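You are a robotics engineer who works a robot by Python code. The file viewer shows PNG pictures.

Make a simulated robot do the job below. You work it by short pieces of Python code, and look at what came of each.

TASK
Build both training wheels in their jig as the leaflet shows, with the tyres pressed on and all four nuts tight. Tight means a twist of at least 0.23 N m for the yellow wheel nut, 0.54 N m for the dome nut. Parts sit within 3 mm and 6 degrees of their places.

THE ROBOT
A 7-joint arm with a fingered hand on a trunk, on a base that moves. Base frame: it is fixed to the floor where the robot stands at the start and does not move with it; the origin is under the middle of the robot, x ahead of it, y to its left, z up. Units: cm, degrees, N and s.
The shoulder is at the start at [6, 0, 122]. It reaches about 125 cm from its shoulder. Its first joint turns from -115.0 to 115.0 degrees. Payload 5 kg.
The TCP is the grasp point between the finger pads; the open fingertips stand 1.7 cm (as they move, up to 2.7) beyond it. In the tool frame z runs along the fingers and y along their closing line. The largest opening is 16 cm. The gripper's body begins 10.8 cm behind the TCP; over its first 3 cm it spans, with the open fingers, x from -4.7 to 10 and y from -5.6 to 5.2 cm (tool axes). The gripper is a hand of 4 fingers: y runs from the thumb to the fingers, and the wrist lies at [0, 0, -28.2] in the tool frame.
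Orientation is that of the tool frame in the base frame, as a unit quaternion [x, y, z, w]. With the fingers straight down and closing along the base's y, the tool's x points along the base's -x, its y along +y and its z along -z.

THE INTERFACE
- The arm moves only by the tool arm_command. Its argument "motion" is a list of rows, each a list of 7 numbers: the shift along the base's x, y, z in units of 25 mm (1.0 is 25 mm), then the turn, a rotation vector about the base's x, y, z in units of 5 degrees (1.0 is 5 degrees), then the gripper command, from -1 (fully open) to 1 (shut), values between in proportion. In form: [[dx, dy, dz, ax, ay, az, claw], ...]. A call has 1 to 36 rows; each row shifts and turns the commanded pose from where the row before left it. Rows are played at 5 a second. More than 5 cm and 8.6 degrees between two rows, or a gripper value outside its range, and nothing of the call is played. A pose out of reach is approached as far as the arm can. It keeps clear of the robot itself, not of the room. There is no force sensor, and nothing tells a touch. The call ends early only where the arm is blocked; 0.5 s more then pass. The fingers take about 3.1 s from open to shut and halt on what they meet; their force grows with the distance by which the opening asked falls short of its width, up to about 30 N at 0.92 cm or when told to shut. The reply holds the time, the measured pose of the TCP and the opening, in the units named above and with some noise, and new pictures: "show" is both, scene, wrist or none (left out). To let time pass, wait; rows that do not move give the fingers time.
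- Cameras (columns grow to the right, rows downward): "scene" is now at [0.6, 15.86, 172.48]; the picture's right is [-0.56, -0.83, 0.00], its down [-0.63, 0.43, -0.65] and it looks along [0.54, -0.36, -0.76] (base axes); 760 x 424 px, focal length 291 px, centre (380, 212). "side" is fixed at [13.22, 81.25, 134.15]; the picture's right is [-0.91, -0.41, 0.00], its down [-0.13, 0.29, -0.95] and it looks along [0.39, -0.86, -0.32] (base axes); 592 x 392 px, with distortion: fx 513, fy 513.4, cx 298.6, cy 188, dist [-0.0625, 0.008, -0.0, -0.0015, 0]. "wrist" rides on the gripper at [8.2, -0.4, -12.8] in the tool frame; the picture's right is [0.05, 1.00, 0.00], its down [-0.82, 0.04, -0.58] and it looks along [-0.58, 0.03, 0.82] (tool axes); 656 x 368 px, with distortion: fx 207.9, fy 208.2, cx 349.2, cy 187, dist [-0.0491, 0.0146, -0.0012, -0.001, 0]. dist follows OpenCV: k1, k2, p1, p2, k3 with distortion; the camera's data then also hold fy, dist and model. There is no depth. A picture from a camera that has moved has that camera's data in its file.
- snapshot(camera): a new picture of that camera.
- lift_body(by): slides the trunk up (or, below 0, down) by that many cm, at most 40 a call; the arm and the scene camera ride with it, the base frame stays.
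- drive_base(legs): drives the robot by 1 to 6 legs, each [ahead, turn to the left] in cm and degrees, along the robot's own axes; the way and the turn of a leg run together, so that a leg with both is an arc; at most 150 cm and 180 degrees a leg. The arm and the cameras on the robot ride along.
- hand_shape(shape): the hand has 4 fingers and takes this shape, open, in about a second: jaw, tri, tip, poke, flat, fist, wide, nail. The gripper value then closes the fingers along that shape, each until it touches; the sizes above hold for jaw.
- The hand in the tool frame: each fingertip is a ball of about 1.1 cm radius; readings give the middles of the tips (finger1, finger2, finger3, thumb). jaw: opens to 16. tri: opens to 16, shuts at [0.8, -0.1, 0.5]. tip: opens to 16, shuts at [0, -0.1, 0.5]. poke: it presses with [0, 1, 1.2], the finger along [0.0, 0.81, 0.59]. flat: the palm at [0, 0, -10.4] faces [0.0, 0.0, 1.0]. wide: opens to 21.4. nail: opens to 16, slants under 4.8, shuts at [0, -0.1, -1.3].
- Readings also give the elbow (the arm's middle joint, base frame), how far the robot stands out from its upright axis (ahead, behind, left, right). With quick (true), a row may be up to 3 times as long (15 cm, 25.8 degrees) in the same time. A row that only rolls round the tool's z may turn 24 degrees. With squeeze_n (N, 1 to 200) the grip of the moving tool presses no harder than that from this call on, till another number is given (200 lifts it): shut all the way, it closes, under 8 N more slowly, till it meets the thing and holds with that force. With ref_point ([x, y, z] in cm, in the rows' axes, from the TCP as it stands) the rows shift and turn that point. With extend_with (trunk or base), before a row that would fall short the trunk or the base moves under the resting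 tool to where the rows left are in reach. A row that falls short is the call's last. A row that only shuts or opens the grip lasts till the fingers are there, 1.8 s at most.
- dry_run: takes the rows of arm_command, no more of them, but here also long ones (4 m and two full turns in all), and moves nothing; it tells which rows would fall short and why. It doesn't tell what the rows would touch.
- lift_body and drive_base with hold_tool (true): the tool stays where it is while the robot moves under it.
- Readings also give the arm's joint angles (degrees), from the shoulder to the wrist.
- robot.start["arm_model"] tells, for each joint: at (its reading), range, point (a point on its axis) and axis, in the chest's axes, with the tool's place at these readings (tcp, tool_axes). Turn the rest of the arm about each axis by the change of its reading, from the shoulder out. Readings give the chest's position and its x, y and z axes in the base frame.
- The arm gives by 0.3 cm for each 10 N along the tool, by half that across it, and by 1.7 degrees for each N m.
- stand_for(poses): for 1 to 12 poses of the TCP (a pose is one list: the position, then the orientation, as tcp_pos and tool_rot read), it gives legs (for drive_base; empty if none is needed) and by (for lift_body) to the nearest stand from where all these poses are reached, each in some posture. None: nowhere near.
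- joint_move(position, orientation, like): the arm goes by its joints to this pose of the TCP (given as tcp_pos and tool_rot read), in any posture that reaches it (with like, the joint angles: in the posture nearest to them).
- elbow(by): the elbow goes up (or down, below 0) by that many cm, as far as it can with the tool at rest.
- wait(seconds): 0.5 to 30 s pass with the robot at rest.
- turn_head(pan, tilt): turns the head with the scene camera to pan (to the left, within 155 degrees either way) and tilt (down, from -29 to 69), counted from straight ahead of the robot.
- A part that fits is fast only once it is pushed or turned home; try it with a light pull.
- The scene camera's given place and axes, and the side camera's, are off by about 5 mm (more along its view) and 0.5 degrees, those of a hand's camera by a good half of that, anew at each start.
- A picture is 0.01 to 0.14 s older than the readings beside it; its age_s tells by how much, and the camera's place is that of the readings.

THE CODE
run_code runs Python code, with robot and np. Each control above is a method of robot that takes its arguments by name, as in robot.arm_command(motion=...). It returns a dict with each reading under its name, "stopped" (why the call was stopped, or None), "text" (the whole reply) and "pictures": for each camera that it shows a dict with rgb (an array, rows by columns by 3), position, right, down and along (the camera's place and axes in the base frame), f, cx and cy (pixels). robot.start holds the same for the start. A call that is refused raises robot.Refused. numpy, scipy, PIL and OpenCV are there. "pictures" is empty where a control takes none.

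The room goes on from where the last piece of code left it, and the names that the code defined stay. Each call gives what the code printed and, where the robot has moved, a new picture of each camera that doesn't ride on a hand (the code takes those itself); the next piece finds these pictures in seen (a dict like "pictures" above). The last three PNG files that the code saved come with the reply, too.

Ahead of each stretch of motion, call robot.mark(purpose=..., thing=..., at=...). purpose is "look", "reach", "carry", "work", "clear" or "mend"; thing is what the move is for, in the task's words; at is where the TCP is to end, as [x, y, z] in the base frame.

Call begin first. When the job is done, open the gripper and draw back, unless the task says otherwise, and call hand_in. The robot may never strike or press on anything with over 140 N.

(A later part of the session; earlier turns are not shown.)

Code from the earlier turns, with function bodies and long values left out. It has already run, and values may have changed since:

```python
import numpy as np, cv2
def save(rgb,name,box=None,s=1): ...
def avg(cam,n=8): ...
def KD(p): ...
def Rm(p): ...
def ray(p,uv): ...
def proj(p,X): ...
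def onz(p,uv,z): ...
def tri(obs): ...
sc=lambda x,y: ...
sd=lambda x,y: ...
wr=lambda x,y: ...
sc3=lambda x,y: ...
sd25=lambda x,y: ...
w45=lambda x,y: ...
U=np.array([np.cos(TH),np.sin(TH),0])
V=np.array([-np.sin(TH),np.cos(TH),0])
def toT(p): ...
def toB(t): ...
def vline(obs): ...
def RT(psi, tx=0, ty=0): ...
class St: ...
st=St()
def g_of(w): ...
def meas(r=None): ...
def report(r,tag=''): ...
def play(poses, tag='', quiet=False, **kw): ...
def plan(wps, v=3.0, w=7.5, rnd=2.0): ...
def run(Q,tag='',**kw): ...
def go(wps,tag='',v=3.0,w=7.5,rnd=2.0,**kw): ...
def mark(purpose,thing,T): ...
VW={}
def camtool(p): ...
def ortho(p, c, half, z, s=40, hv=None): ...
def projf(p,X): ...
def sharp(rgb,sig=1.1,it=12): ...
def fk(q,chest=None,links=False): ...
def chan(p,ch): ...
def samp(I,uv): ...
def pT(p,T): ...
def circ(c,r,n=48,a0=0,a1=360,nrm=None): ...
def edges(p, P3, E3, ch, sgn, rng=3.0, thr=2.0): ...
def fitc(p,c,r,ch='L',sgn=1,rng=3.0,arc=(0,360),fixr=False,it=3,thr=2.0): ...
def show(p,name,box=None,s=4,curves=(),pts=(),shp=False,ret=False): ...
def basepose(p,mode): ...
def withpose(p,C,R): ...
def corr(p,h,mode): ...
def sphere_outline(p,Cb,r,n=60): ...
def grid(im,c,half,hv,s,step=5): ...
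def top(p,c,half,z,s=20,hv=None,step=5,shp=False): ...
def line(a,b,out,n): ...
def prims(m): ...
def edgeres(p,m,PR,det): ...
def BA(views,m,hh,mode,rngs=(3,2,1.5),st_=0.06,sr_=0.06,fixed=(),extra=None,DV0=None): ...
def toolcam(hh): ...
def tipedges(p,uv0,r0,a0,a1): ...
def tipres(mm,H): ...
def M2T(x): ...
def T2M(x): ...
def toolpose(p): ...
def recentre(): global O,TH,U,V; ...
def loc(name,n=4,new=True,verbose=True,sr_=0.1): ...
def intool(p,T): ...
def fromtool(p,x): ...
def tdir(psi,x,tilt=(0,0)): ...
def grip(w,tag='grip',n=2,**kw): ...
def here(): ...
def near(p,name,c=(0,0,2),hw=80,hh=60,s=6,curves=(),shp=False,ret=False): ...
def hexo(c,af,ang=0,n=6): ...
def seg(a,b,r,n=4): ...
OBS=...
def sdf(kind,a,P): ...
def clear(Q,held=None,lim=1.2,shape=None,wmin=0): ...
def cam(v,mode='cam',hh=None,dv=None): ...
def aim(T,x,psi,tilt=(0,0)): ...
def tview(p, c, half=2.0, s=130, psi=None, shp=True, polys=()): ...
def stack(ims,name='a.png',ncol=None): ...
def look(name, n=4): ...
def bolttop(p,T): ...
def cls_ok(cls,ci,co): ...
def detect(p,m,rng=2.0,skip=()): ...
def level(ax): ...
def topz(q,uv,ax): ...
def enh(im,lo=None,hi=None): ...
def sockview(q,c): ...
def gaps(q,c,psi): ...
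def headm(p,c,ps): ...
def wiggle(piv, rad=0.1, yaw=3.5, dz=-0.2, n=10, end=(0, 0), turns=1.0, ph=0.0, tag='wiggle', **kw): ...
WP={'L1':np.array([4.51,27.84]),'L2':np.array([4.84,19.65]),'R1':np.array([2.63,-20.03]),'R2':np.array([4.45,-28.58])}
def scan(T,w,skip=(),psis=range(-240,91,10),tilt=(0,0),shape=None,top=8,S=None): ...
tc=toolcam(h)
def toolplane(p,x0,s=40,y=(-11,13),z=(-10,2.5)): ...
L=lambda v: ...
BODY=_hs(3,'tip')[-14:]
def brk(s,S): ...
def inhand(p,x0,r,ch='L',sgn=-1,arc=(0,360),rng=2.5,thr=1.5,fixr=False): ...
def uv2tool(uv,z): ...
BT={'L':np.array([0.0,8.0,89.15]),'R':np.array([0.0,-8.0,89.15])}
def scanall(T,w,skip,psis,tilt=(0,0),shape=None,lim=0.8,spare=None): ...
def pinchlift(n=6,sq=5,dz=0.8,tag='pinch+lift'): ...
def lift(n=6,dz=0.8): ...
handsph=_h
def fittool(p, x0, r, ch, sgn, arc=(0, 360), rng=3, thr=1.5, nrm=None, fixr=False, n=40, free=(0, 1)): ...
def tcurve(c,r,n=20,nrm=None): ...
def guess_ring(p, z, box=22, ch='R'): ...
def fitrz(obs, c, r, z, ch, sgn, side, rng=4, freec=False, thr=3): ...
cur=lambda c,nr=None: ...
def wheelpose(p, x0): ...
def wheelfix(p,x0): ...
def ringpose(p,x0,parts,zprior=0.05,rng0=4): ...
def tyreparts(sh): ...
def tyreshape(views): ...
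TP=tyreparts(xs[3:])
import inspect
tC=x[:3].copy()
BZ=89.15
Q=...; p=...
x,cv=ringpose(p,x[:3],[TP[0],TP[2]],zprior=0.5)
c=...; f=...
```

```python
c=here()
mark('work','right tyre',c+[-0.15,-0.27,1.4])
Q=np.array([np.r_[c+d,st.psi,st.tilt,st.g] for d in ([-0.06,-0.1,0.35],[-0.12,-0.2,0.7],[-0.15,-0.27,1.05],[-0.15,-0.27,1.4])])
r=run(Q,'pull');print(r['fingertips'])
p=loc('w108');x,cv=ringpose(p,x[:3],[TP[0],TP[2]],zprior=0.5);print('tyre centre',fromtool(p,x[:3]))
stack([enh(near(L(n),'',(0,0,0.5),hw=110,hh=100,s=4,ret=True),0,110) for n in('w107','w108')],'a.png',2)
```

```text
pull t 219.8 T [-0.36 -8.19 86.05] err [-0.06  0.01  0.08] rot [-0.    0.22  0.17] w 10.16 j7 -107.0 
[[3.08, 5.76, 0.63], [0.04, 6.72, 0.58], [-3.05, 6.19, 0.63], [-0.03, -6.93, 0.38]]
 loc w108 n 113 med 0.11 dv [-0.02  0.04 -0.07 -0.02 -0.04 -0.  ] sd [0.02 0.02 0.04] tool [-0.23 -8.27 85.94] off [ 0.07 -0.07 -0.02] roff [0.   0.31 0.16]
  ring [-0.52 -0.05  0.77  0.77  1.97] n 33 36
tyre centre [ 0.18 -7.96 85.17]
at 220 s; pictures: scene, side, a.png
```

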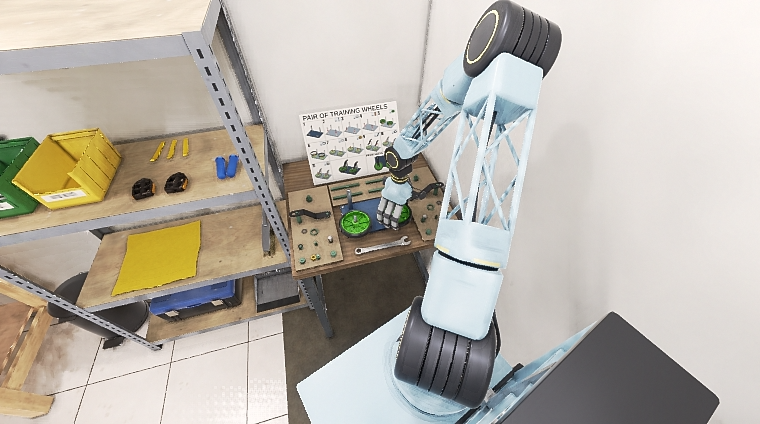

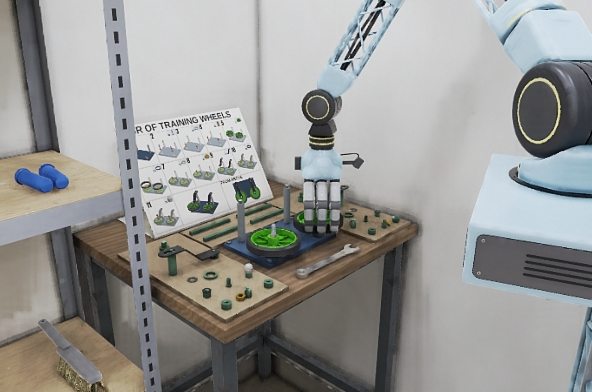

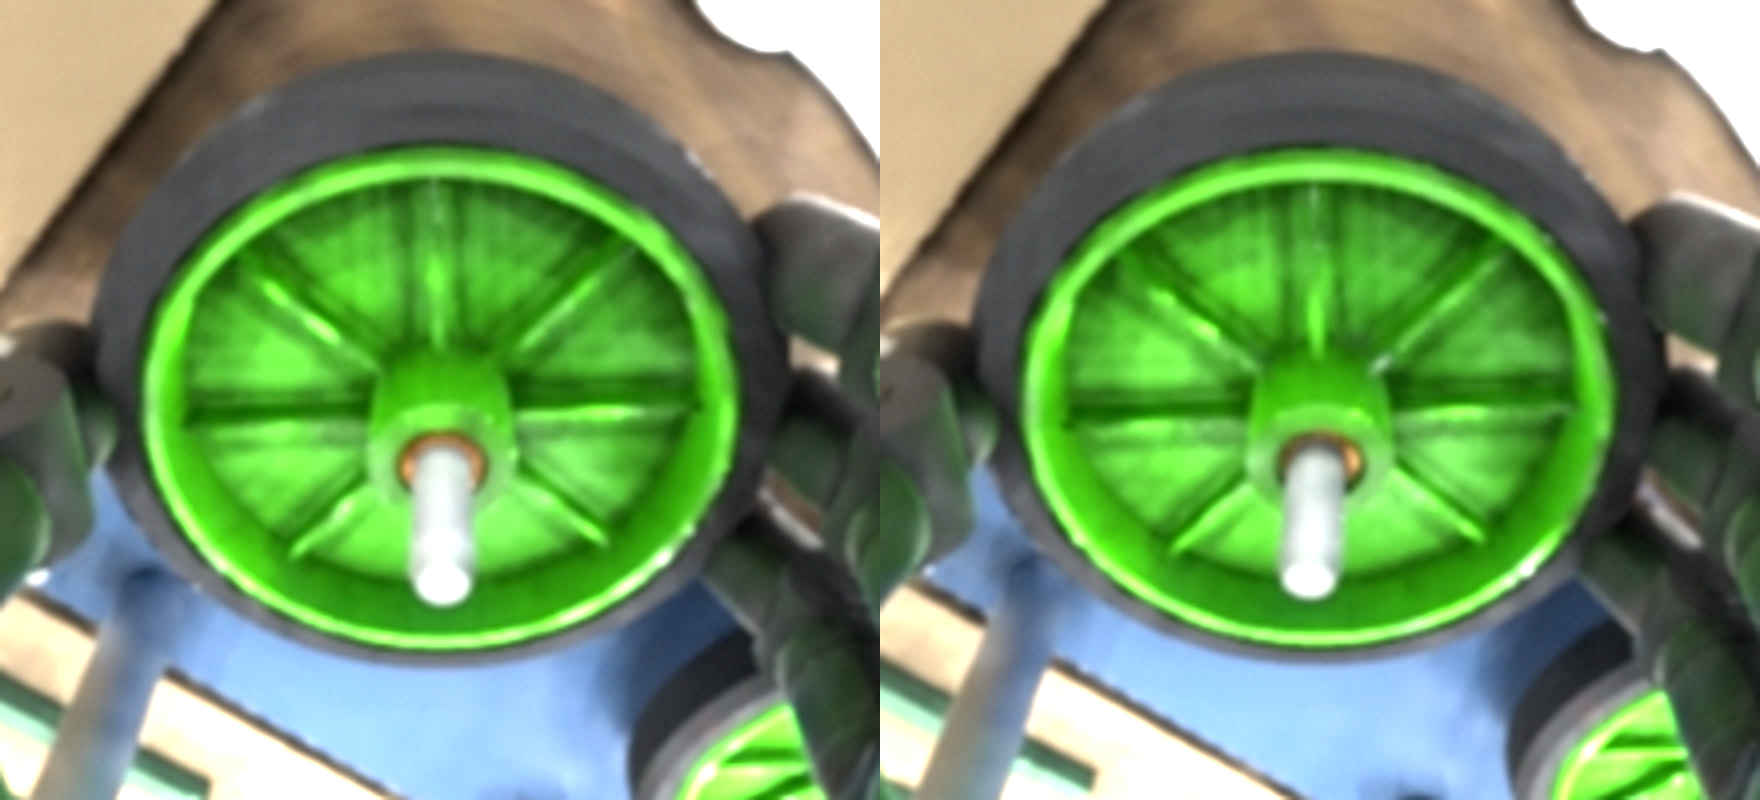

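```python
c=here()
mark('work','right tyre',c+[-0.16,-0.05,-0.6])
Q=np.array([np.r_[c+d,st.psi,st.tilt,st.g] for d in ([-0.14,-0.04,-0.2],[-0.16,-0.05,-0.42],[-0.16,-0.05,-0.6])])
r=run(Q,'set')
mark('clear','right tyre',c+[0,0,9])
grip(14,n=2)
p=loc('w109');x,cv=ringpose(p,x[:3],[TP[0],TP[2]],zprior=0.5);print('tyre centre',fromtool(p,x[:3]))
OBS['whlR']=('cyl',[0,-8,6.3,85.85])
show(p,'a.png',s=2.4,curves=[circ([0,-8,89.15],0.38,10)[0],circ([0,8,89.15],0.38,10)[0]])
scanall([4.45,-28.45,80.8],3.1,('wR2','boardR'),list(range(20,75,5))+list(range(-70,-20,5)),shape='nail',lim=0.6)
```

```text
set t 220.7 T [-0.49 -8.3  85.47] err [-0.03 -0.05  0.1 ] rot [0.16 0.18 0.17] w 10.16 j7 -106.5 
grip t 222.7 T [-0.5  -8.21 85.35] err [-0.04  0.04 -0.02] rot [0.16 0.18 0.17] w 13.92 j7 -106.4 
  tips [-0.05, 8.01, 0.59] [0.01, -8.35, 0.39]
 loc w109 n 117 med 0.12 dv [-0.02  0.03  0.05  0.04 -0.05  0.01] sd [0.02 0.03 0.03] tool [-0.48 -8.3  85.32] off [-0.02 -0.06 -0.05] roff [-0.03  0.15  0.15]
  ring [-0.47 -0.05  0.57  0.78 -0.88] n 27 31
tyre centre [-0.1  -8.02 84.75]
20 [('wall', -0.9, [0, -7, -6]), ('pegDR', -1.2, [3, 12, -2]), ('holdR', -0.3, [0, 2, -1]), ('domeR', -0.6, [3, 12, -2])]
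25 [('wall', -0.6, [0, -7, -6]), ('pegDR', -1.4, [3, 12, -1]), ('holdR', -0.3, [0, 2, -1]), ('domeR', -0.4, [3, 11, -3])]
30 [('wall', -0.3, [0, -7, -6]), ('pegDR', -0.4, [3, 12, -1]), ('holdR', -0.2, [0, 2, -1]), ('domeR', 0.2, [3, 11, -3])]
35 [('wall', -0.0, [0, -7, -6]), ('brkHiR', 0.4, [0, -6, -8]), ('holdR', -0.1, [0, 2, -1])]
40 [('wall', -0.3, [9, 0, -13]), ('brkHiR', 0.1, [0, -7, -5]), ('pegDR', 0.4, [-3, 12, -1]), ('holdR', -0.1, [0, 3, -2]), ('domeR', 0.3, [-3, 11, -3])]
45 [('wall', -0.8, [9, 0, -13]), ('brkHiR', -0.3, [0, -7, -5]), ('pegDR', -0.7, [-3, 12, -1]), ('holdR', 0.1, [0, 3, -2]), ('domeR', -0.4, [-3, 11, -3])]
50 [('wall', -1.3, [9, 0, -13]), ('brkHiR', -0.7, [0, -7, -5]), ('pegDR', -1.7, [-3, 12, -1]), ('holdR', 0.2, [0, 3, -2]), ('domeR', -0.6, [-3, 12, -2])]
55 [('wall', -1.7, [9, 0, -13]), ('brkHiR', -1.0, [0, -7, -5]), ('pegYR', -0.2, [3, 12, -1]), ('pegDR', -1.0, [-3, 12, -2]), ('holdR', 0.5, [0, 3, -2]), ('domeR', -0.5, [-3, 11, -3]), ('ynutR', 0.3, [3, 12, -1]), ('brkPedR', 0.4, [0, -5, -2])]
60 [('wall', -2.1, [9, 0, -13]), ('brkHiR', -1.5, [0, -7, -6]), ('pegYR', -0.4, [3, 12, -1]), ('pegDR', 0.0, [-3, 12, -2]), ('domeR', 0.2, [-3, 11, -3]), ('ynutR', -0.5, [3, 12, -1]), ('brkPedR', -0.1, [0, -5, -2])]
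65 [('wall', -2.4, [9, 0, -13]), ('brkHiR', -1.5, [0, -7, -6]), ('pegYR', 0.2, [3, 12, -1]), ('ynutR', -0.8, [3, 12, -1]), ('brkPedR', -0.5, [0, -5, -2])]
70 [('wall', -2.7, [9, 0, -13]), ('brkHiR', -1.5, [0, -7, -6]), ('ynutR', -0.2, [3, 12, -1]), ('brkPedR', -1.0, [0, -5, -2])]
-70 [('brkHiR', -1.2, [0, 6, -6]), ('brkMidR', -1.2, [0, 6, -6]), ('pegBR', 0.0, [0, -5, -2]), ('brkPedR', 0.3, [0, 5, -2]), ('brkMd2R', 0.3, [3, 10, -4])]
-65 [('brkHiR', -0.7, [0, 6, -6]), ('brkMidR', -1.5, [0, 6, -5]), ('pegBR', 0.3, [0, -5, -2]), ('brkPedR', 0.6, [-3, 7, -7]), ('brkMd2R', 0.0, [3, 10, -4])]
-60 [('brkHiR', -0.2, [0, 6, -5]), ('brkMidR', -2.0, [0, 6, -5]), ('brkLoR', 0.5, [3, 11, -3]), ('brkMd2R', 0.3, [0, 5, -3])]
-55 [('brkHiR', 0.2, [0, 6, -5]), ('brkMidR', -1.9, [0, 6, -5]), ('brkLoR', -0.0, [3, 11, -3]), ('brkMd2R', -0.1, [0, 5, -3])]
-50 [('brkHiR', 0.2, [-3, 7, -7]), ('brkMidR', -1.5, [0, 5, -3]), ('brkLoR', -0.8, [3, 12, -2]), ('brkMd2R', -0.5, [0, 5, -3])]
-45 [('brkHiR', 0.2, [-3, 7, -7]), ('brkMidR', -1.2, [0, 5, -3]), ('brkLoR', -1.3, [3, 12, -1]), ('brkMd2R', -0.8, [0, 5, -3])]
-40 [('wall', 0.4, [0, -7, -6]), ('brkHiR', 0.5, [-3, 7, -7]), ('brkMidR', -0.8, [0, 5, -3]), ('brkLoR', -1.6, [3, 12, -1]), ('brkMd2R', -0.8, [0, 5, -3])]
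-35 [('wall', -0.0, [0, -7, -6]), ('brkMidR', -0.4, [0, 5, -3]), ('brkLoR', -1.4, [3, 12, -1]), ('brkMd2R', -0.5, [0, 5, -3])]
-30 [('wall', -0.3, [0, -7, -6]), ('brkMidR', 0.1, [0, 5, -3]), ('brkLoR', -0.7, [3, 12, -1]), ('brkMd2R', -0.1, [0, 5, -3])]
-25 [('wall', -0.6, [0, -7, -6]), ('brkMidR', 0.5, [0, 5, -3]), ('brkLoR', -0.1, [-3, 12, -2]), ('brkMd2R', 0.4, [0, 5, -3])]
at 223 s; pictures: scene, side, a.png
```

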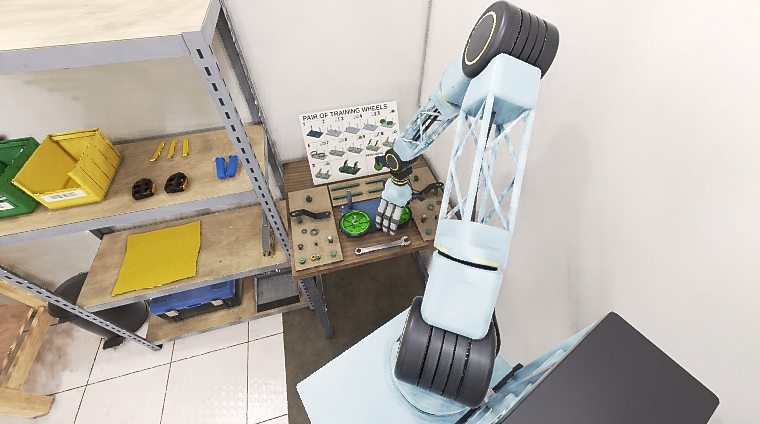

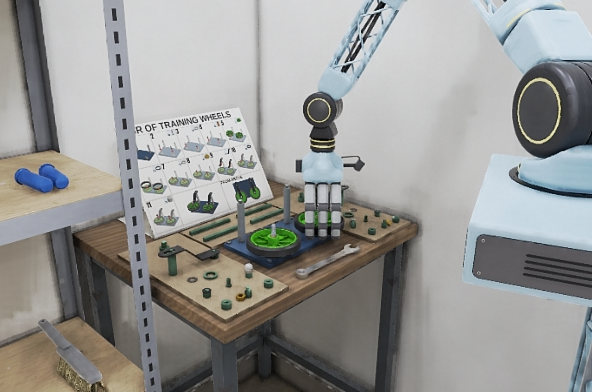

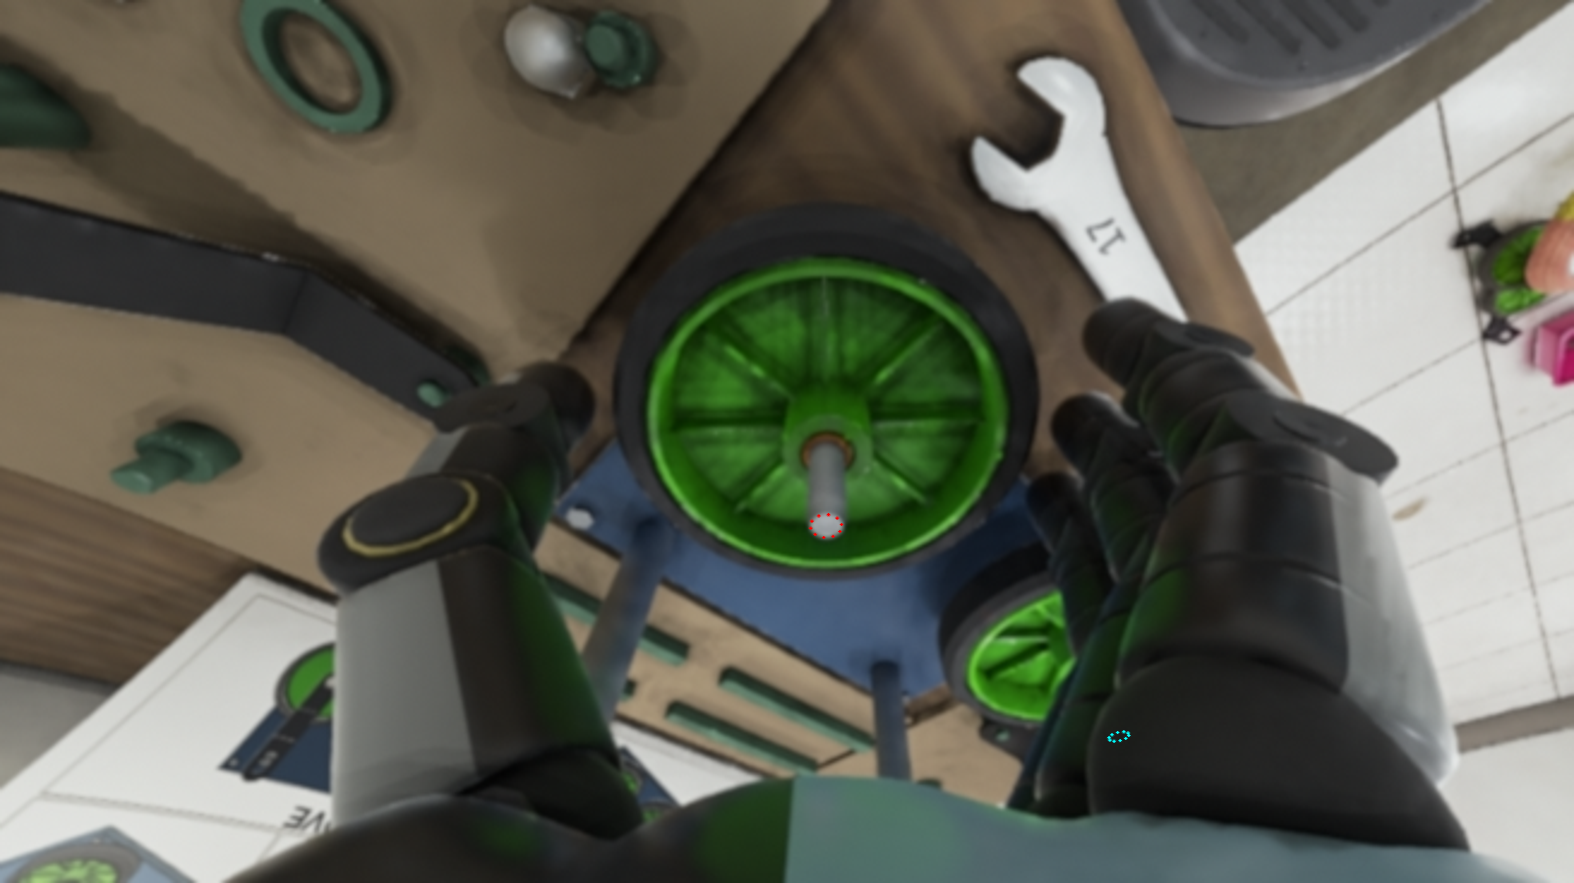

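```python
def minclear(T,xt,ps,tilt,S,skip):
    R=RT(ps,*tilt);P=toT(toB(np.array(T,float))+R.apply(S[:,:3]-xt))
    d=[((sdf(k,a,P)-S[:,3]).min(),n) for n,(k,a) in OBS.items() if n not in skip]
    return sorted(d)[:3],P
S=handsph(2.9,'nail');res=[]
for ps in list(range(24,50,2))+list(range(-50,-20,2)):
  for tx in(-2,0,2,4):
    for ty in(-15,-10,-5,0,5,10,15):
        d,P=minclear([4.45,-28.58,81.1],np.array([0,-0.3,-0.3]),ps,(tx,ty),S,('wR2','boardR','holdR'))
        sp=(P[:,2]-S[:,3])[S[:,1]>9].min()-81.0
        res.append((round(min(d[0][0],sp+0.4),2),ps,tx,ty,round(sp,2),[(round(a,1),b) for a,b in d]))
for r in sorted(res,reverse=True)[:8]:print(r)
print([ (k,v) for k,v in WP.items()])
res=[]
for du in np.arange(-5,1.1,1):
  for dv in np.arange(0,3.1,0.5):
    best=max((minclear([4.45+du,-28.58+dv,81.1],np.array([0,-0.2,-0.3]),ps,(0,0),S,('wR2','boardR'))[0][0]+(ps,)) for ps in range(-60,70,3))
    res.append((round(best[0],1),du,dv,best[1],best[2]))
for r in sorted(res,reverse=True)[:12]:print(r)
```

```text
(np.float64(0.18), 36, 0, 0, np.float64(0.1), [(np.float64(0.2), 'brkHiR'), (np.float64(0.2), 'wall'), (np.float64(1.0), 'domeR')])
(np.float64(0.12), 34, 0, 0, np.float64(0.1), [(np.float64(0.1), 'wall'), (np.float64(0.3), 'brkHiR'), (np.float64(0.6), 'pegDR')])
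(np.float64(0.12), -26, -2, -15, np.float64(-0.28), [(np.float64(0.1), 'wall'), (np.float64(0.2), 'brkLoR'), (np.float64(0.9), 'brkMd2R')])
(np.float64(0.09), 34, 0, 5, np.float64(-0.17), [(np.float64(0.1), 'brkHiR'), (np.float64(0.4), 'wall'), (np.float64(0.5), 'pegDR')])
(np.float64(0.06), 34, 2, 0, np.float64(-0.34), [(np.float64(0.2), 'brkHiR'), (np.float64(0.3), 'wall'), (np.float64(0.6), 'pegDR')])
(np.float64(0.06), 32, 2, 0, np.float64(-0.34), [(np.float64(0.1), 'pegDR'), (np.float64(0.2), 'wall'), (np.float64(0.4), 'brkHiR')])
(np.float64(0.05), 36, 2, 0, np.float64(-0.34), [(np.float64(0.0), 'brkHiR'), (np.float64(0.4), 'wall'), (np.float64(0.8), 'domeR')])
(np.float64(0.04), 38, 0, 0, np.float64(0.1), [(np.float64(0.0), 'brkHiR'), (np.float64(0.0), 'wall'), (np.float64(0.6), 'domeR')])
[('L1', array([ 4.51, 27.84])), ('L2', array([ 4.84, 19.65])), ('R1', array([  2.61, -20.03])), ('R2', array([  4.45, -28.58]))]
(np.float64(0.3), np.float64(0.0), np.float64(2.5), 'brkLoR', -27)
(np.float64(0.2), np.float64(0.0), np.float64(3.0), 'jig', -27)
(np.float64(0.2), np.float64(0.0), np.float64(2.0), 'holdR', -27)
(np.float64(0.2), np.float64(-2.0), np.float64(0.5), 'pegIR', 33)
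(np.float64(0.1), np.float64(0.0), np.float64(1.5), 'brkMd2R', -27)
(np.float64(0.1), np.float64(0.0), np.float64(1.0), 'brkMd2R', -27)
(np.float64(0.1), np.float64(0.0), np.float64(0.5), 'brkLoR', -27)
(np.float64(0.1), np.float64(-1.0), np.float64(0.0), 'holdR', 36)
(np.float64(-0.0), np.float64(1.0), np.float64(3.0), 'jig', -18)
(np.float64(0.0), np.float64(1.0), np.float64(2.5), 'brkLoR', -12)
(np.float64(-0.0), np.float64(-2.0), np.float64(0.0), 'wall', 33)
(np.float64(-0.0), np.float64(-3.0), np.float64(1.0), 'whlR', 27)
at 223 s; pictures: none, as the robot has not moved
```

```python
print(BODY.round(1))
s=avg('side',8);sc=avg('scene',8)
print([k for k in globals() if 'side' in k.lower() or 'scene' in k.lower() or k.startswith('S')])
stack([show(s,'',(290,120,380,200),s=9,shp=True,ret=True),show(sc,'',(365,140,455,220),s=9,shp=True,ret=True)],'a.png')
print(sorted(VW.keys())[:5],len(VW))
for k,v in VW.items():
    if 'cmd' in v and toT(v['cmd'][0])[1]<-17: print(k,toT(v['cmd'][0]).round(1),end='; ')
```

```text
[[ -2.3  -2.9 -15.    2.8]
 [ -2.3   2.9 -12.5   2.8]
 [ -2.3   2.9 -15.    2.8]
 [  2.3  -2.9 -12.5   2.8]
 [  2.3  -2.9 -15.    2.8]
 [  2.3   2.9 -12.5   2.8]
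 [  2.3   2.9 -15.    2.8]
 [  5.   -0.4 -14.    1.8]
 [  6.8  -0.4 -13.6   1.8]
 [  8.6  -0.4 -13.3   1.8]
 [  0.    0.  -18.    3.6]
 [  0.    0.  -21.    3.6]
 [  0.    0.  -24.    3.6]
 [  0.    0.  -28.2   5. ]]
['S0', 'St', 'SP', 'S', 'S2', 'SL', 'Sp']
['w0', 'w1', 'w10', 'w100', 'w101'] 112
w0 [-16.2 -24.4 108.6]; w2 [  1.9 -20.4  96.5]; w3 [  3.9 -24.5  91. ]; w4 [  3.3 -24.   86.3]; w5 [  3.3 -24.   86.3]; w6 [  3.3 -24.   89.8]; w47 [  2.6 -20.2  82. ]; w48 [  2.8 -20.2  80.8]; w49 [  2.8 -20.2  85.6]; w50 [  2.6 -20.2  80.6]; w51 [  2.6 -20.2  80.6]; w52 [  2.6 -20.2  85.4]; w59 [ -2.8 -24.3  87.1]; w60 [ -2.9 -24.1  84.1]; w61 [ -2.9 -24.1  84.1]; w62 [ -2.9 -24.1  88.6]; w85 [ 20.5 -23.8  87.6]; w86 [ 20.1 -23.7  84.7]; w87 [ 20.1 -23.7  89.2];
at 223 s; pictures: a.png
```

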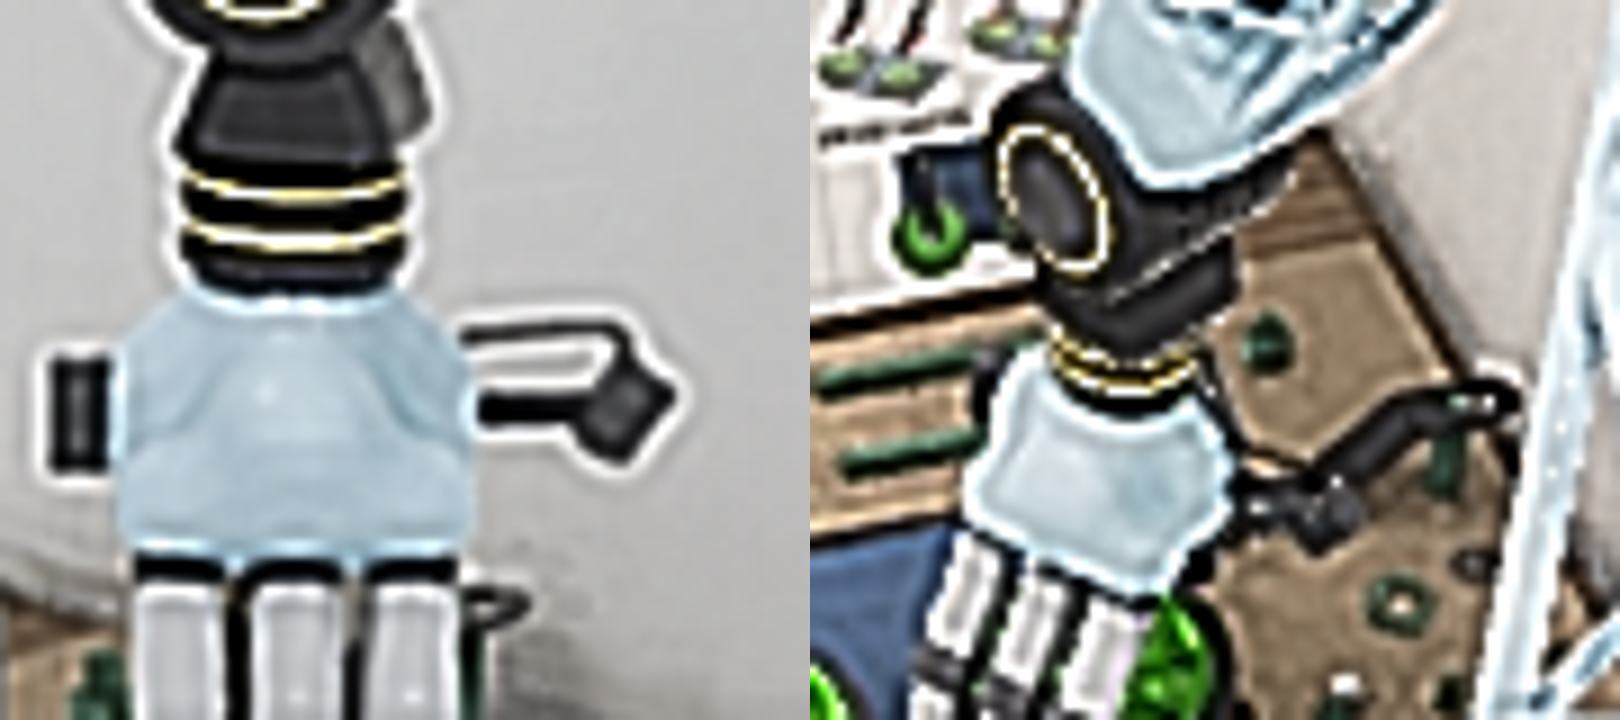

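```python
def line(a,b,n=60): return np.linspace(a,b,n)
ims=[]
for n in('w3','w59','w85','w105'):
    q=L(n);print(n,toT(q['position']).round(1))
    ims.append(show(q,'',s=1.25,ret=True,curves=[line([-12,-35.8,80.4],[40,-35.8,80.4]),line([-12,-32.6,81],[27,-32.6,81],30),line([-60,-35.8,0],[40,-35.8,0],60)]))
stack(ims,'a.png',2)
```

```text
Traceback (most recent call last):
  File "code57", line 12, in <lambda>
    L=lambda v:loc(v,new=False,verbose=False)
               ~~~^^^^^^^^^^^^^^^^^^^^^^^^^^^
  File "code18", line 8, in loc
    dv=np.zeros(6);PR=prims(MP)
                      ~~~~~^^^^
  File "code15", line 13, in prims
    rect('bL',m['bu0'],m['bu1'],m['bv0'],m['bv1'],m['bz'],'board');rect('bR',m['bu0'],m['bu1'],-m['bv1'],-m['bv0'],m['bz'],'board')
    ~~~~^^^^^^^^^^^^^^^^^^^^^^^^^^^^^^^^^^^^^^^^^^^^^^^^^^^^^^^^^^
  File "code15", line 11, in rect
    P[nm+'F']=line([u0,v0,z],[u0,v1,z],[-1,0,0],nv)+(cls,);P[nm+'B']=line([u1,v0,z],[u1,v1,z],[1,0,0],nv)+(cls,)
              ~~~~^^^^^^^^^^^^^^^^^^^^^^^^^^^^^^^^^
TypeError: line() takes from 2 to 3 positional arguments but 4 were given
at 223 s; pictures: none, as the robot has not moved
```

```python
import linecache
def line(a,b,out,n):
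    t=np.linspace(0.04,0.96,n)[:,None];return np.array(a)*(1-t)+np.array(b)*t,np.tile(np.array(out,float),(n,1))
ln=lambda a,b,n=60:np.linspace(a,b,n)
ims=[]
for n in('w3','w59','w85','w105'):
    q=L(n);print(n,toT(q['position']).round(1))
    ims.append(show(q,'',s=1.25,ret=True,curves=[ln([-12,-35.8,80.4],[40,-35.8,80.4]),ln([-12,-32.6,81],[27,-32.6,81],30),ln([-60,-35.8,0],[40,-35.8,0],60)]))
stack(ims,'a.png',2)
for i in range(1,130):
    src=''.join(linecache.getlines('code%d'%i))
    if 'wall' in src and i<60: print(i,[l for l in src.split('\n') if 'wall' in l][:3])
```

```text
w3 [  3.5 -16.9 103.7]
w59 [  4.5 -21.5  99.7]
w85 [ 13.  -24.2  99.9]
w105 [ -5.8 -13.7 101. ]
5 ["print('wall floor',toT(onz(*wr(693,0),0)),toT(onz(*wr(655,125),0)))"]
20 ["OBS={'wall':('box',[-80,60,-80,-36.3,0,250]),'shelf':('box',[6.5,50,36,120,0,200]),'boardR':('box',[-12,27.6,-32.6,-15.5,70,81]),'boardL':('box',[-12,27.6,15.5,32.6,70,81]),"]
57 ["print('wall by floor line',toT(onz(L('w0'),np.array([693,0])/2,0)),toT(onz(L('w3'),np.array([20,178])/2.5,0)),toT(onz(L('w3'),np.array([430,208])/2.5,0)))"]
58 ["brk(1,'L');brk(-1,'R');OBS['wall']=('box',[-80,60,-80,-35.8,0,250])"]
at 223 s; pictures: a.png
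```

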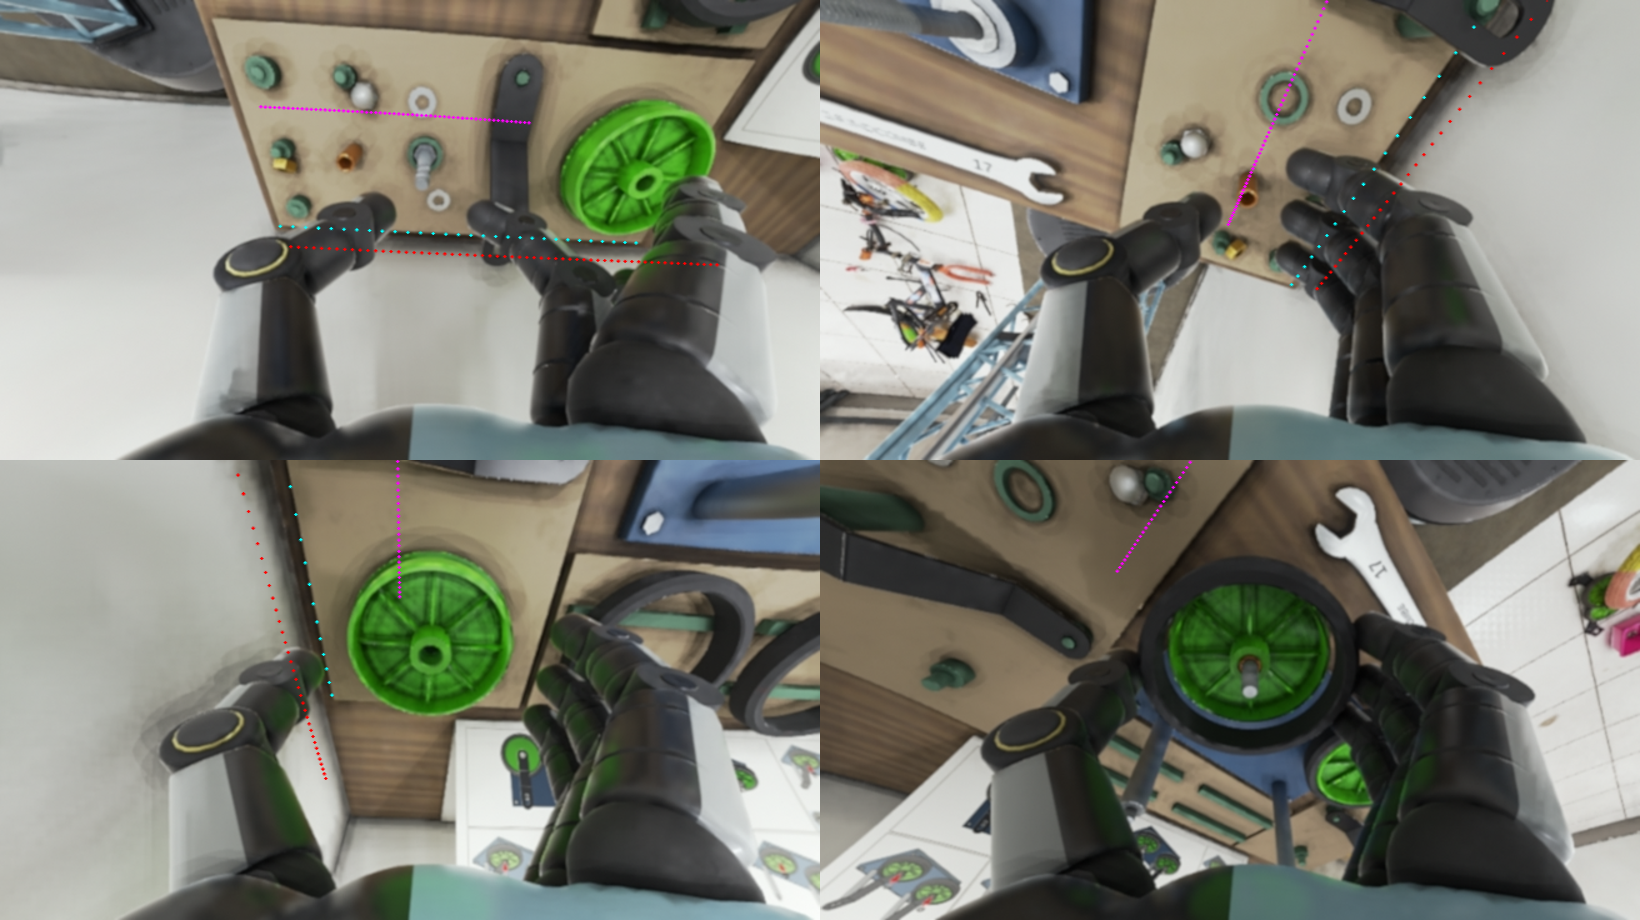

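```python
ims=[]
for n in('w85','w87','w103','w48'):
    q=L(n);print(n,toT(q['position']).round(1))
    # resample on the plane u=52: columns v, rows z
    vv=np.arange(-25,-45,-0.05);zz=np.arange(100,70,-0.05);G=np.stack(np.meshgrid(zz,vv,indexing='ij'),-1)
    P=np.stack([np.full(G.shape[:2],50.),G[...,1],G[...,0]],-1);uv=pT(q,P.reshape(-1,3)).reshape(*G.shape).astype(np.float32)
    im=np.ascontiguousarray(enh(cv2.remap(np.asarray(q['rgb'],np.float32),uv[...,0],uv[...,1],cv2.INTER_CUBIC),60,220))
    for v in range(-26,-45,-2): cv2.putText(im,str(-v),(int((-25-v)*20)-8,590),0,.4,(255,0,0),1);cv2.line(im,(int((-25-v)*20),570),(int((-25-v)*20),578),(255,0,0))
    ims.append(im)
stack(ims,'a.png',4)
show(L('w0'),'b.png',s=2)
```

```text
w85 [ 13.  -24.2  99.9]
w87 [ 12.2 -24.  101.7]
w103 [ 13.3  -8.  101.1]
w48 [  9.7 -24.   93.5]
at 223 s; pictures: a.png, b.png
```

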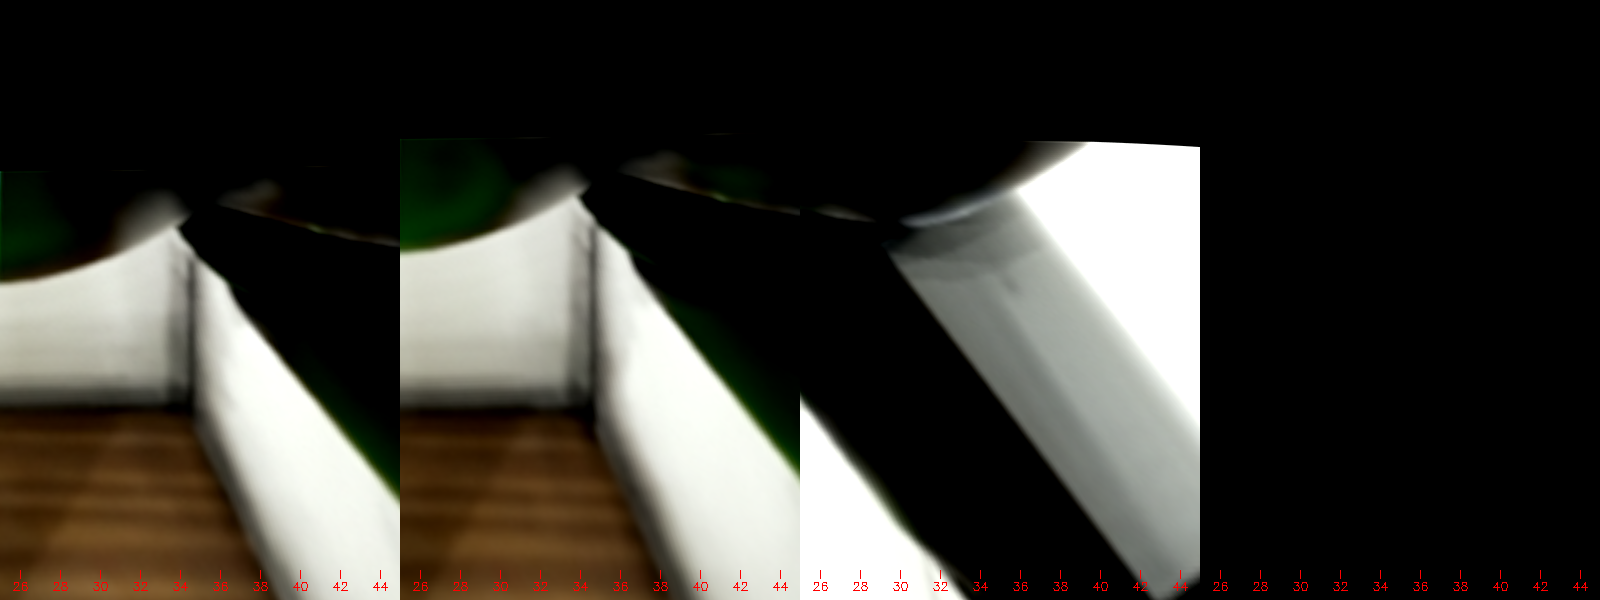

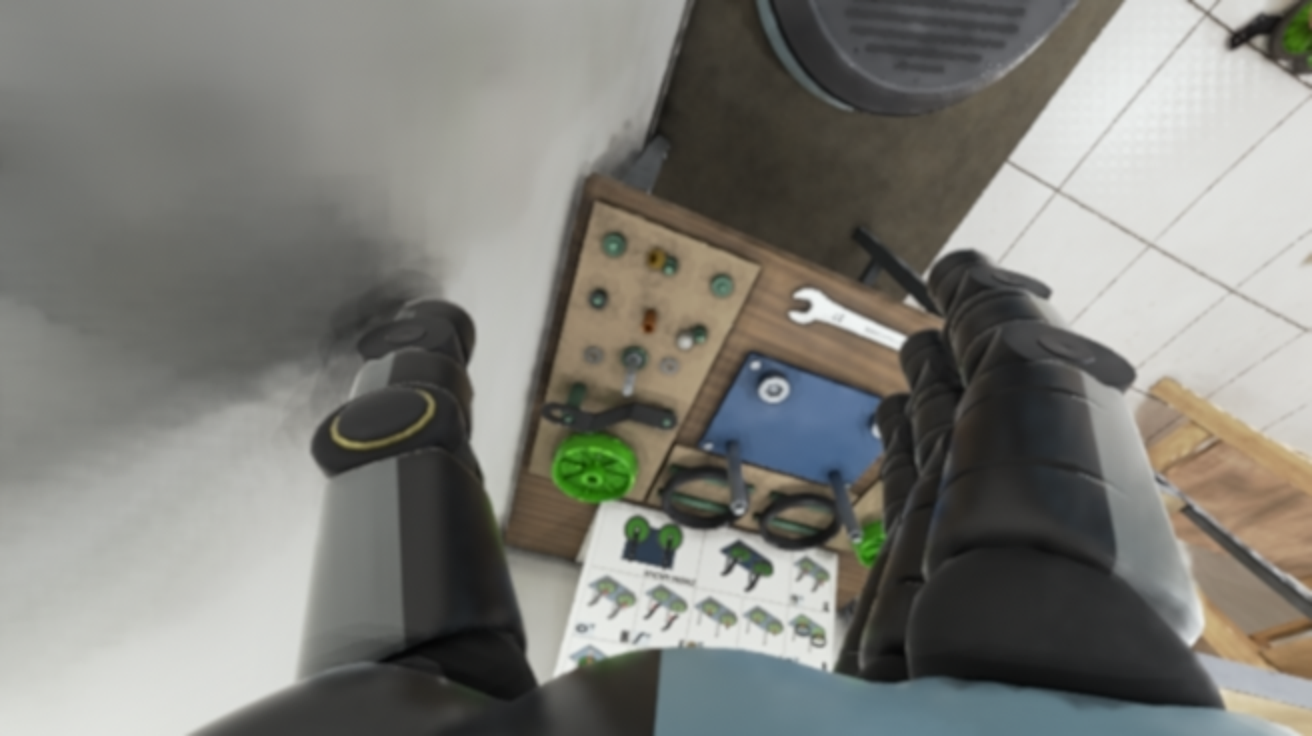

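```python
def planeview(q,axis,val,r1,r2,s,lo=None,hi=None,step=2):
    # axis 'z': rows u (r1, descending), cols v (r2, descending); axis 'u': rows z, cols v
    a=np.linspace(r1[0],r1[1],500);b=np.arange(r2[0],r2[1],-1/s);G=np.stack(np.meshgrid(a,b,indexing='ij'),-1)
    P=np.stack([G[...,0],G[...,1],np.full(G.shape[:2],val)],-1) if axis=='z' else np.stack([np.full(G.shape[:2],val),G[...,1],G[...,0]],-1)
    uv=pT(q,P.reshape(-1,3)).reshape(*G.shape).astype(np.float32)
    im=np.ascontiguousarray(enh(cv2.remap(np.asarray(q['rgb'],np.float32),uv[...,0],uv[...,1],cv2.INTER_CUBIC),lo,hi))
    for v in range(int(r2[0])-1,int(r2[1]),-step):
        xx=int((r2[0]-v)*s);cv2.putText(im,str(-v),(xx-8,490),0,.4,(255,0,0),1)
        for yy in range(0,480,40): cv2.line(im,(xx,yy),(xx,yy+3),(255,0,0))
    return im
ims=[planeview(L('w0'),'z',0,(20,-70),(-29,-43),25),planeview(L('w3'),'z',0,(-50,-200),(-29,-43),25),planeview(L('w59'),'z',0,(-50,-200),(-29,-43),25),
     planeview(L('w0'),'z',80.4,(52,-16),(-29,-43),25),planeview(L('w85'),'z',80.4,(52,-16),(-29,-43),25),planeview(L('w59'),'z',80.4,(52,-16),(-29,-43),25)]
stack(ims,'a.png',3)
for nm in('S0','SP','S','S2','SL','Sp'):
    o=globals()[nm];print(nm,type(o),list(o.keys())[:8] if isinstance(o,dict) else '')
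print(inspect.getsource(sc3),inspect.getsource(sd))
```

```text
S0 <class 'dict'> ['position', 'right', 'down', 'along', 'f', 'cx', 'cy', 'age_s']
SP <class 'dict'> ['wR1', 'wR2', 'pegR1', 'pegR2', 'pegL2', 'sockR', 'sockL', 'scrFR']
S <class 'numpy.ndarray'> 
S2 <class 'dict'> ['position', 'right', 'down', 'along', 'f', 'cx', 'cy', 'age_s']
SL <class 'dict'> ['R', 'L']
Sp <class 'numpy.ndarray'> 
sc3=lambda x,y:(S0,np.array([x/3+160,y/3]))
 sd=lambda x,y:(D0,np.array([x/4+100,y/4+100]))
at 223 s; pictures: a.png
```

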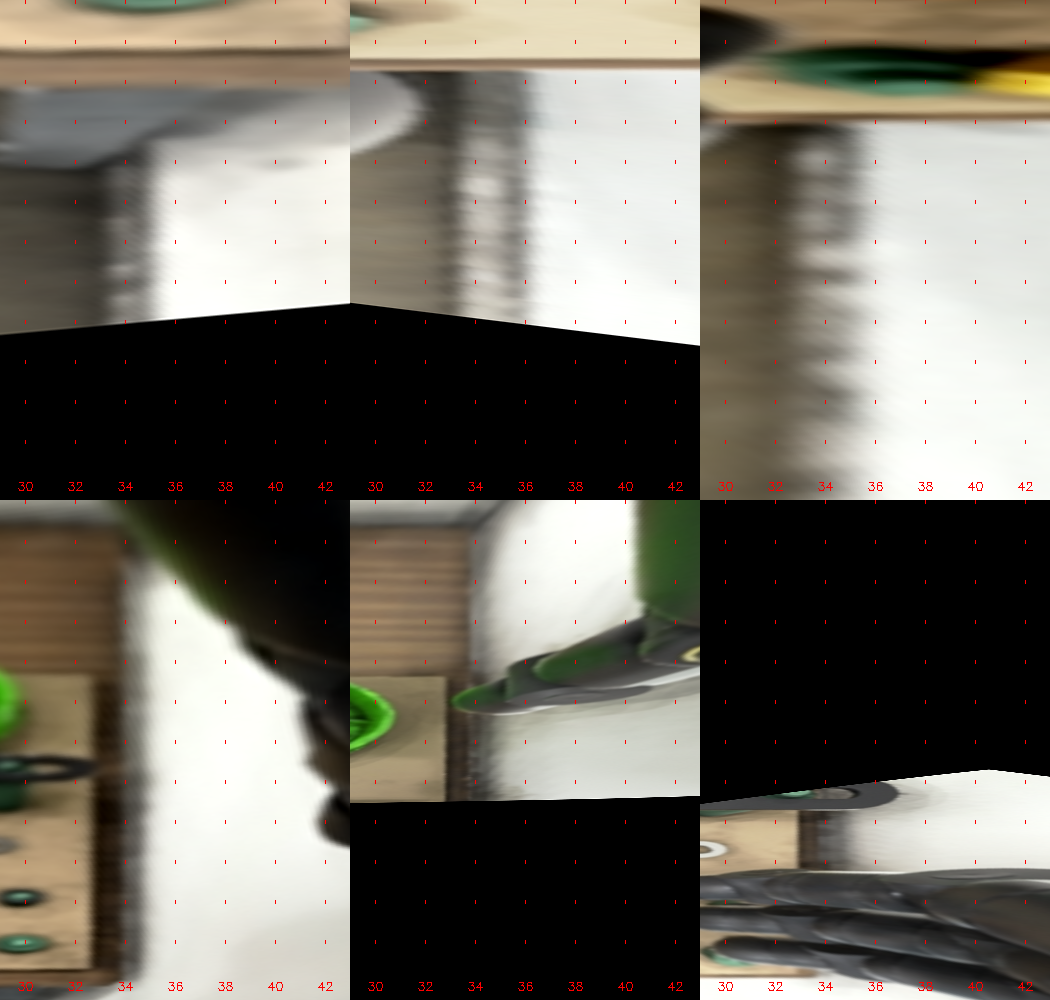

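```python
OBS['wall']=('box',[-200,60,-80,-34.6,0,250])
BODY=np.vstack([BODY,[[-5.0,0,-15.5,1.6]]])
S=handsph(3.0,'nail');res=[]
PS=np.arange(-250,91,4);Rs=[RT(ps) for ps in PS]
D=np.stack([np.stack([R.apply(S[:,:3]-[0,-0.2,-0.3])@a for a in(U,V,np.array([0,0,1.]))],-1) for R in Rs])
def clr(T,skip,D=D,S=S):
    P=(D+T).reshape(-1,3);names=[n for n in OBS if n not in skip]
    d=np.stack([(sdf(*OBS[n],P).reshape(len(D),-1)-S[:,3]).min(1) for n in names],1);return d,names
for u in np.arange(-1,7.1,1):
  row=[]
  for v in np.arange(-29,-18.9,1):
    d,nm=clr(np.array([u,v,81.1]),('wR2','boardR'));m=d.min(1);j=m.argmax();row.append('%4.1f@%4d'%(m[j],PS[j]))
  print(u,' '.join(row))
print(np.arange(-29,-18.9,1))
```

```text
-1.0 -1.3@-102 -0.7@  38 -0.7@  22 -0.6@  26 -0.2@  34  0.2@  42 -0.2@  46 -0.1@  90  0.6@-250  0.2@-246 -0.2@-246
0.0 -1.3@-102 -0.8@  38 -0.7@ -22 -0.7@  30 -0.2@  50 -0.4@  46 -0.3@-226 -0.2@  90  0.1@-250 -0.4@-246 -0.7@  58
1.0 -1.3@-102 -0.7@  38 -0.6@  26 -0.3@  50 -0.2@  54 -0.4@ -50 -0.0@-234 -0.3@  90  0.1@-206 -0.3@-206 -0.5@  62
2.0 -1.1@ -42 -0.6@ -38 -0.4@  30 -0.5@  50 -0.5@-246 -0.1@ -42  0.2@ -54 -0.2@-230  0.1@-210  0.2@-206 -0.1@-210
3.0 -1.2@ -58 -0.6@ -34 -0.4@ -38 -0.4@ -46 -0.1@ -50 -0.0@ -54 -0.3@ -58 -0.2@ -58 -0.2@-222  0.1@-214  0.6@-210
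4.0 -1.3@ -66 -0.6@  34  0.0@ -30  0.1@ -34  0.1@ -34 -0.4@ -38 -0.5@ -46 -0.5@ -46 -0.5@ -46 -0.3@-214  0.3@-214
5.0 -1.0@-102 -0.6@  34 -0.3@ -26  0.0@ -22 -0.3@ -26 -0.5@ -30 -0.5@ -22 -0.5@ -30 -0.4@-186 -0.1@-190  0.1@-194
6.0 -0.6@ -70 -0.4@ -82 -0.2@ -94  0.1@ -10 -0.4@ -18 -0.5@ -18 -0.5@ -18 -0.5@ -18 -0.4@-194  0.1@-194  0.1@-198
7.0 -0.6@ -62 -0.2@ -74 -0.1@ -82 -0.1@ -82 -0.4@  58 -0.4@-122 -0.7@ -10 -0.7@ -14 -0.7@ -14 -0.8@ -18 -0.5@ -18
[-29. -28. -27. -26. -25. -24. -23. -22. -21. -20. -19.]
at 223 s; pictures: none, as the robot has not moved
```

```python
ims=[]
for n in('w47','w52'):
    q=L(n);print(n,q['read']['fingertips'],q['read']['width'])
    ims.append(enh(near(q,'',(0,0,-0.5),hw=60,hh=40,s=7,ret=True,shp=True),0,150))
stack(ims,'a.png',2)
q=L('w47');w=q['read']['width'];Sx=handsph(w,'nail')
cv=[]
for a in Sx[:-len(BODY)]:
    C=tc['position'];d=a[:3]-C;n=d/np.linalg.norm(d);cv.append(projf(tc,circ(a[:3],a[3],14,nrm=n)[0]))
show(q,'b.png',s=2.4,curves=[np.vstack(cv)])
```

```text
w47 [[3.02, 12.52, -1.54], [-0.03, 2.66, -1.11], [-2.98, 12.23, -1.28], [0.01, -2.89, -1.38]] 3.15
w52 [[3.03, 10.89, -0.19], [-0.06, 1.53, -1.25], [-3.02, 10.9, -0.21], [0.06, -2.02, -1.41]] 1.38
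at 223 s; pictures: a.png, b.png
```

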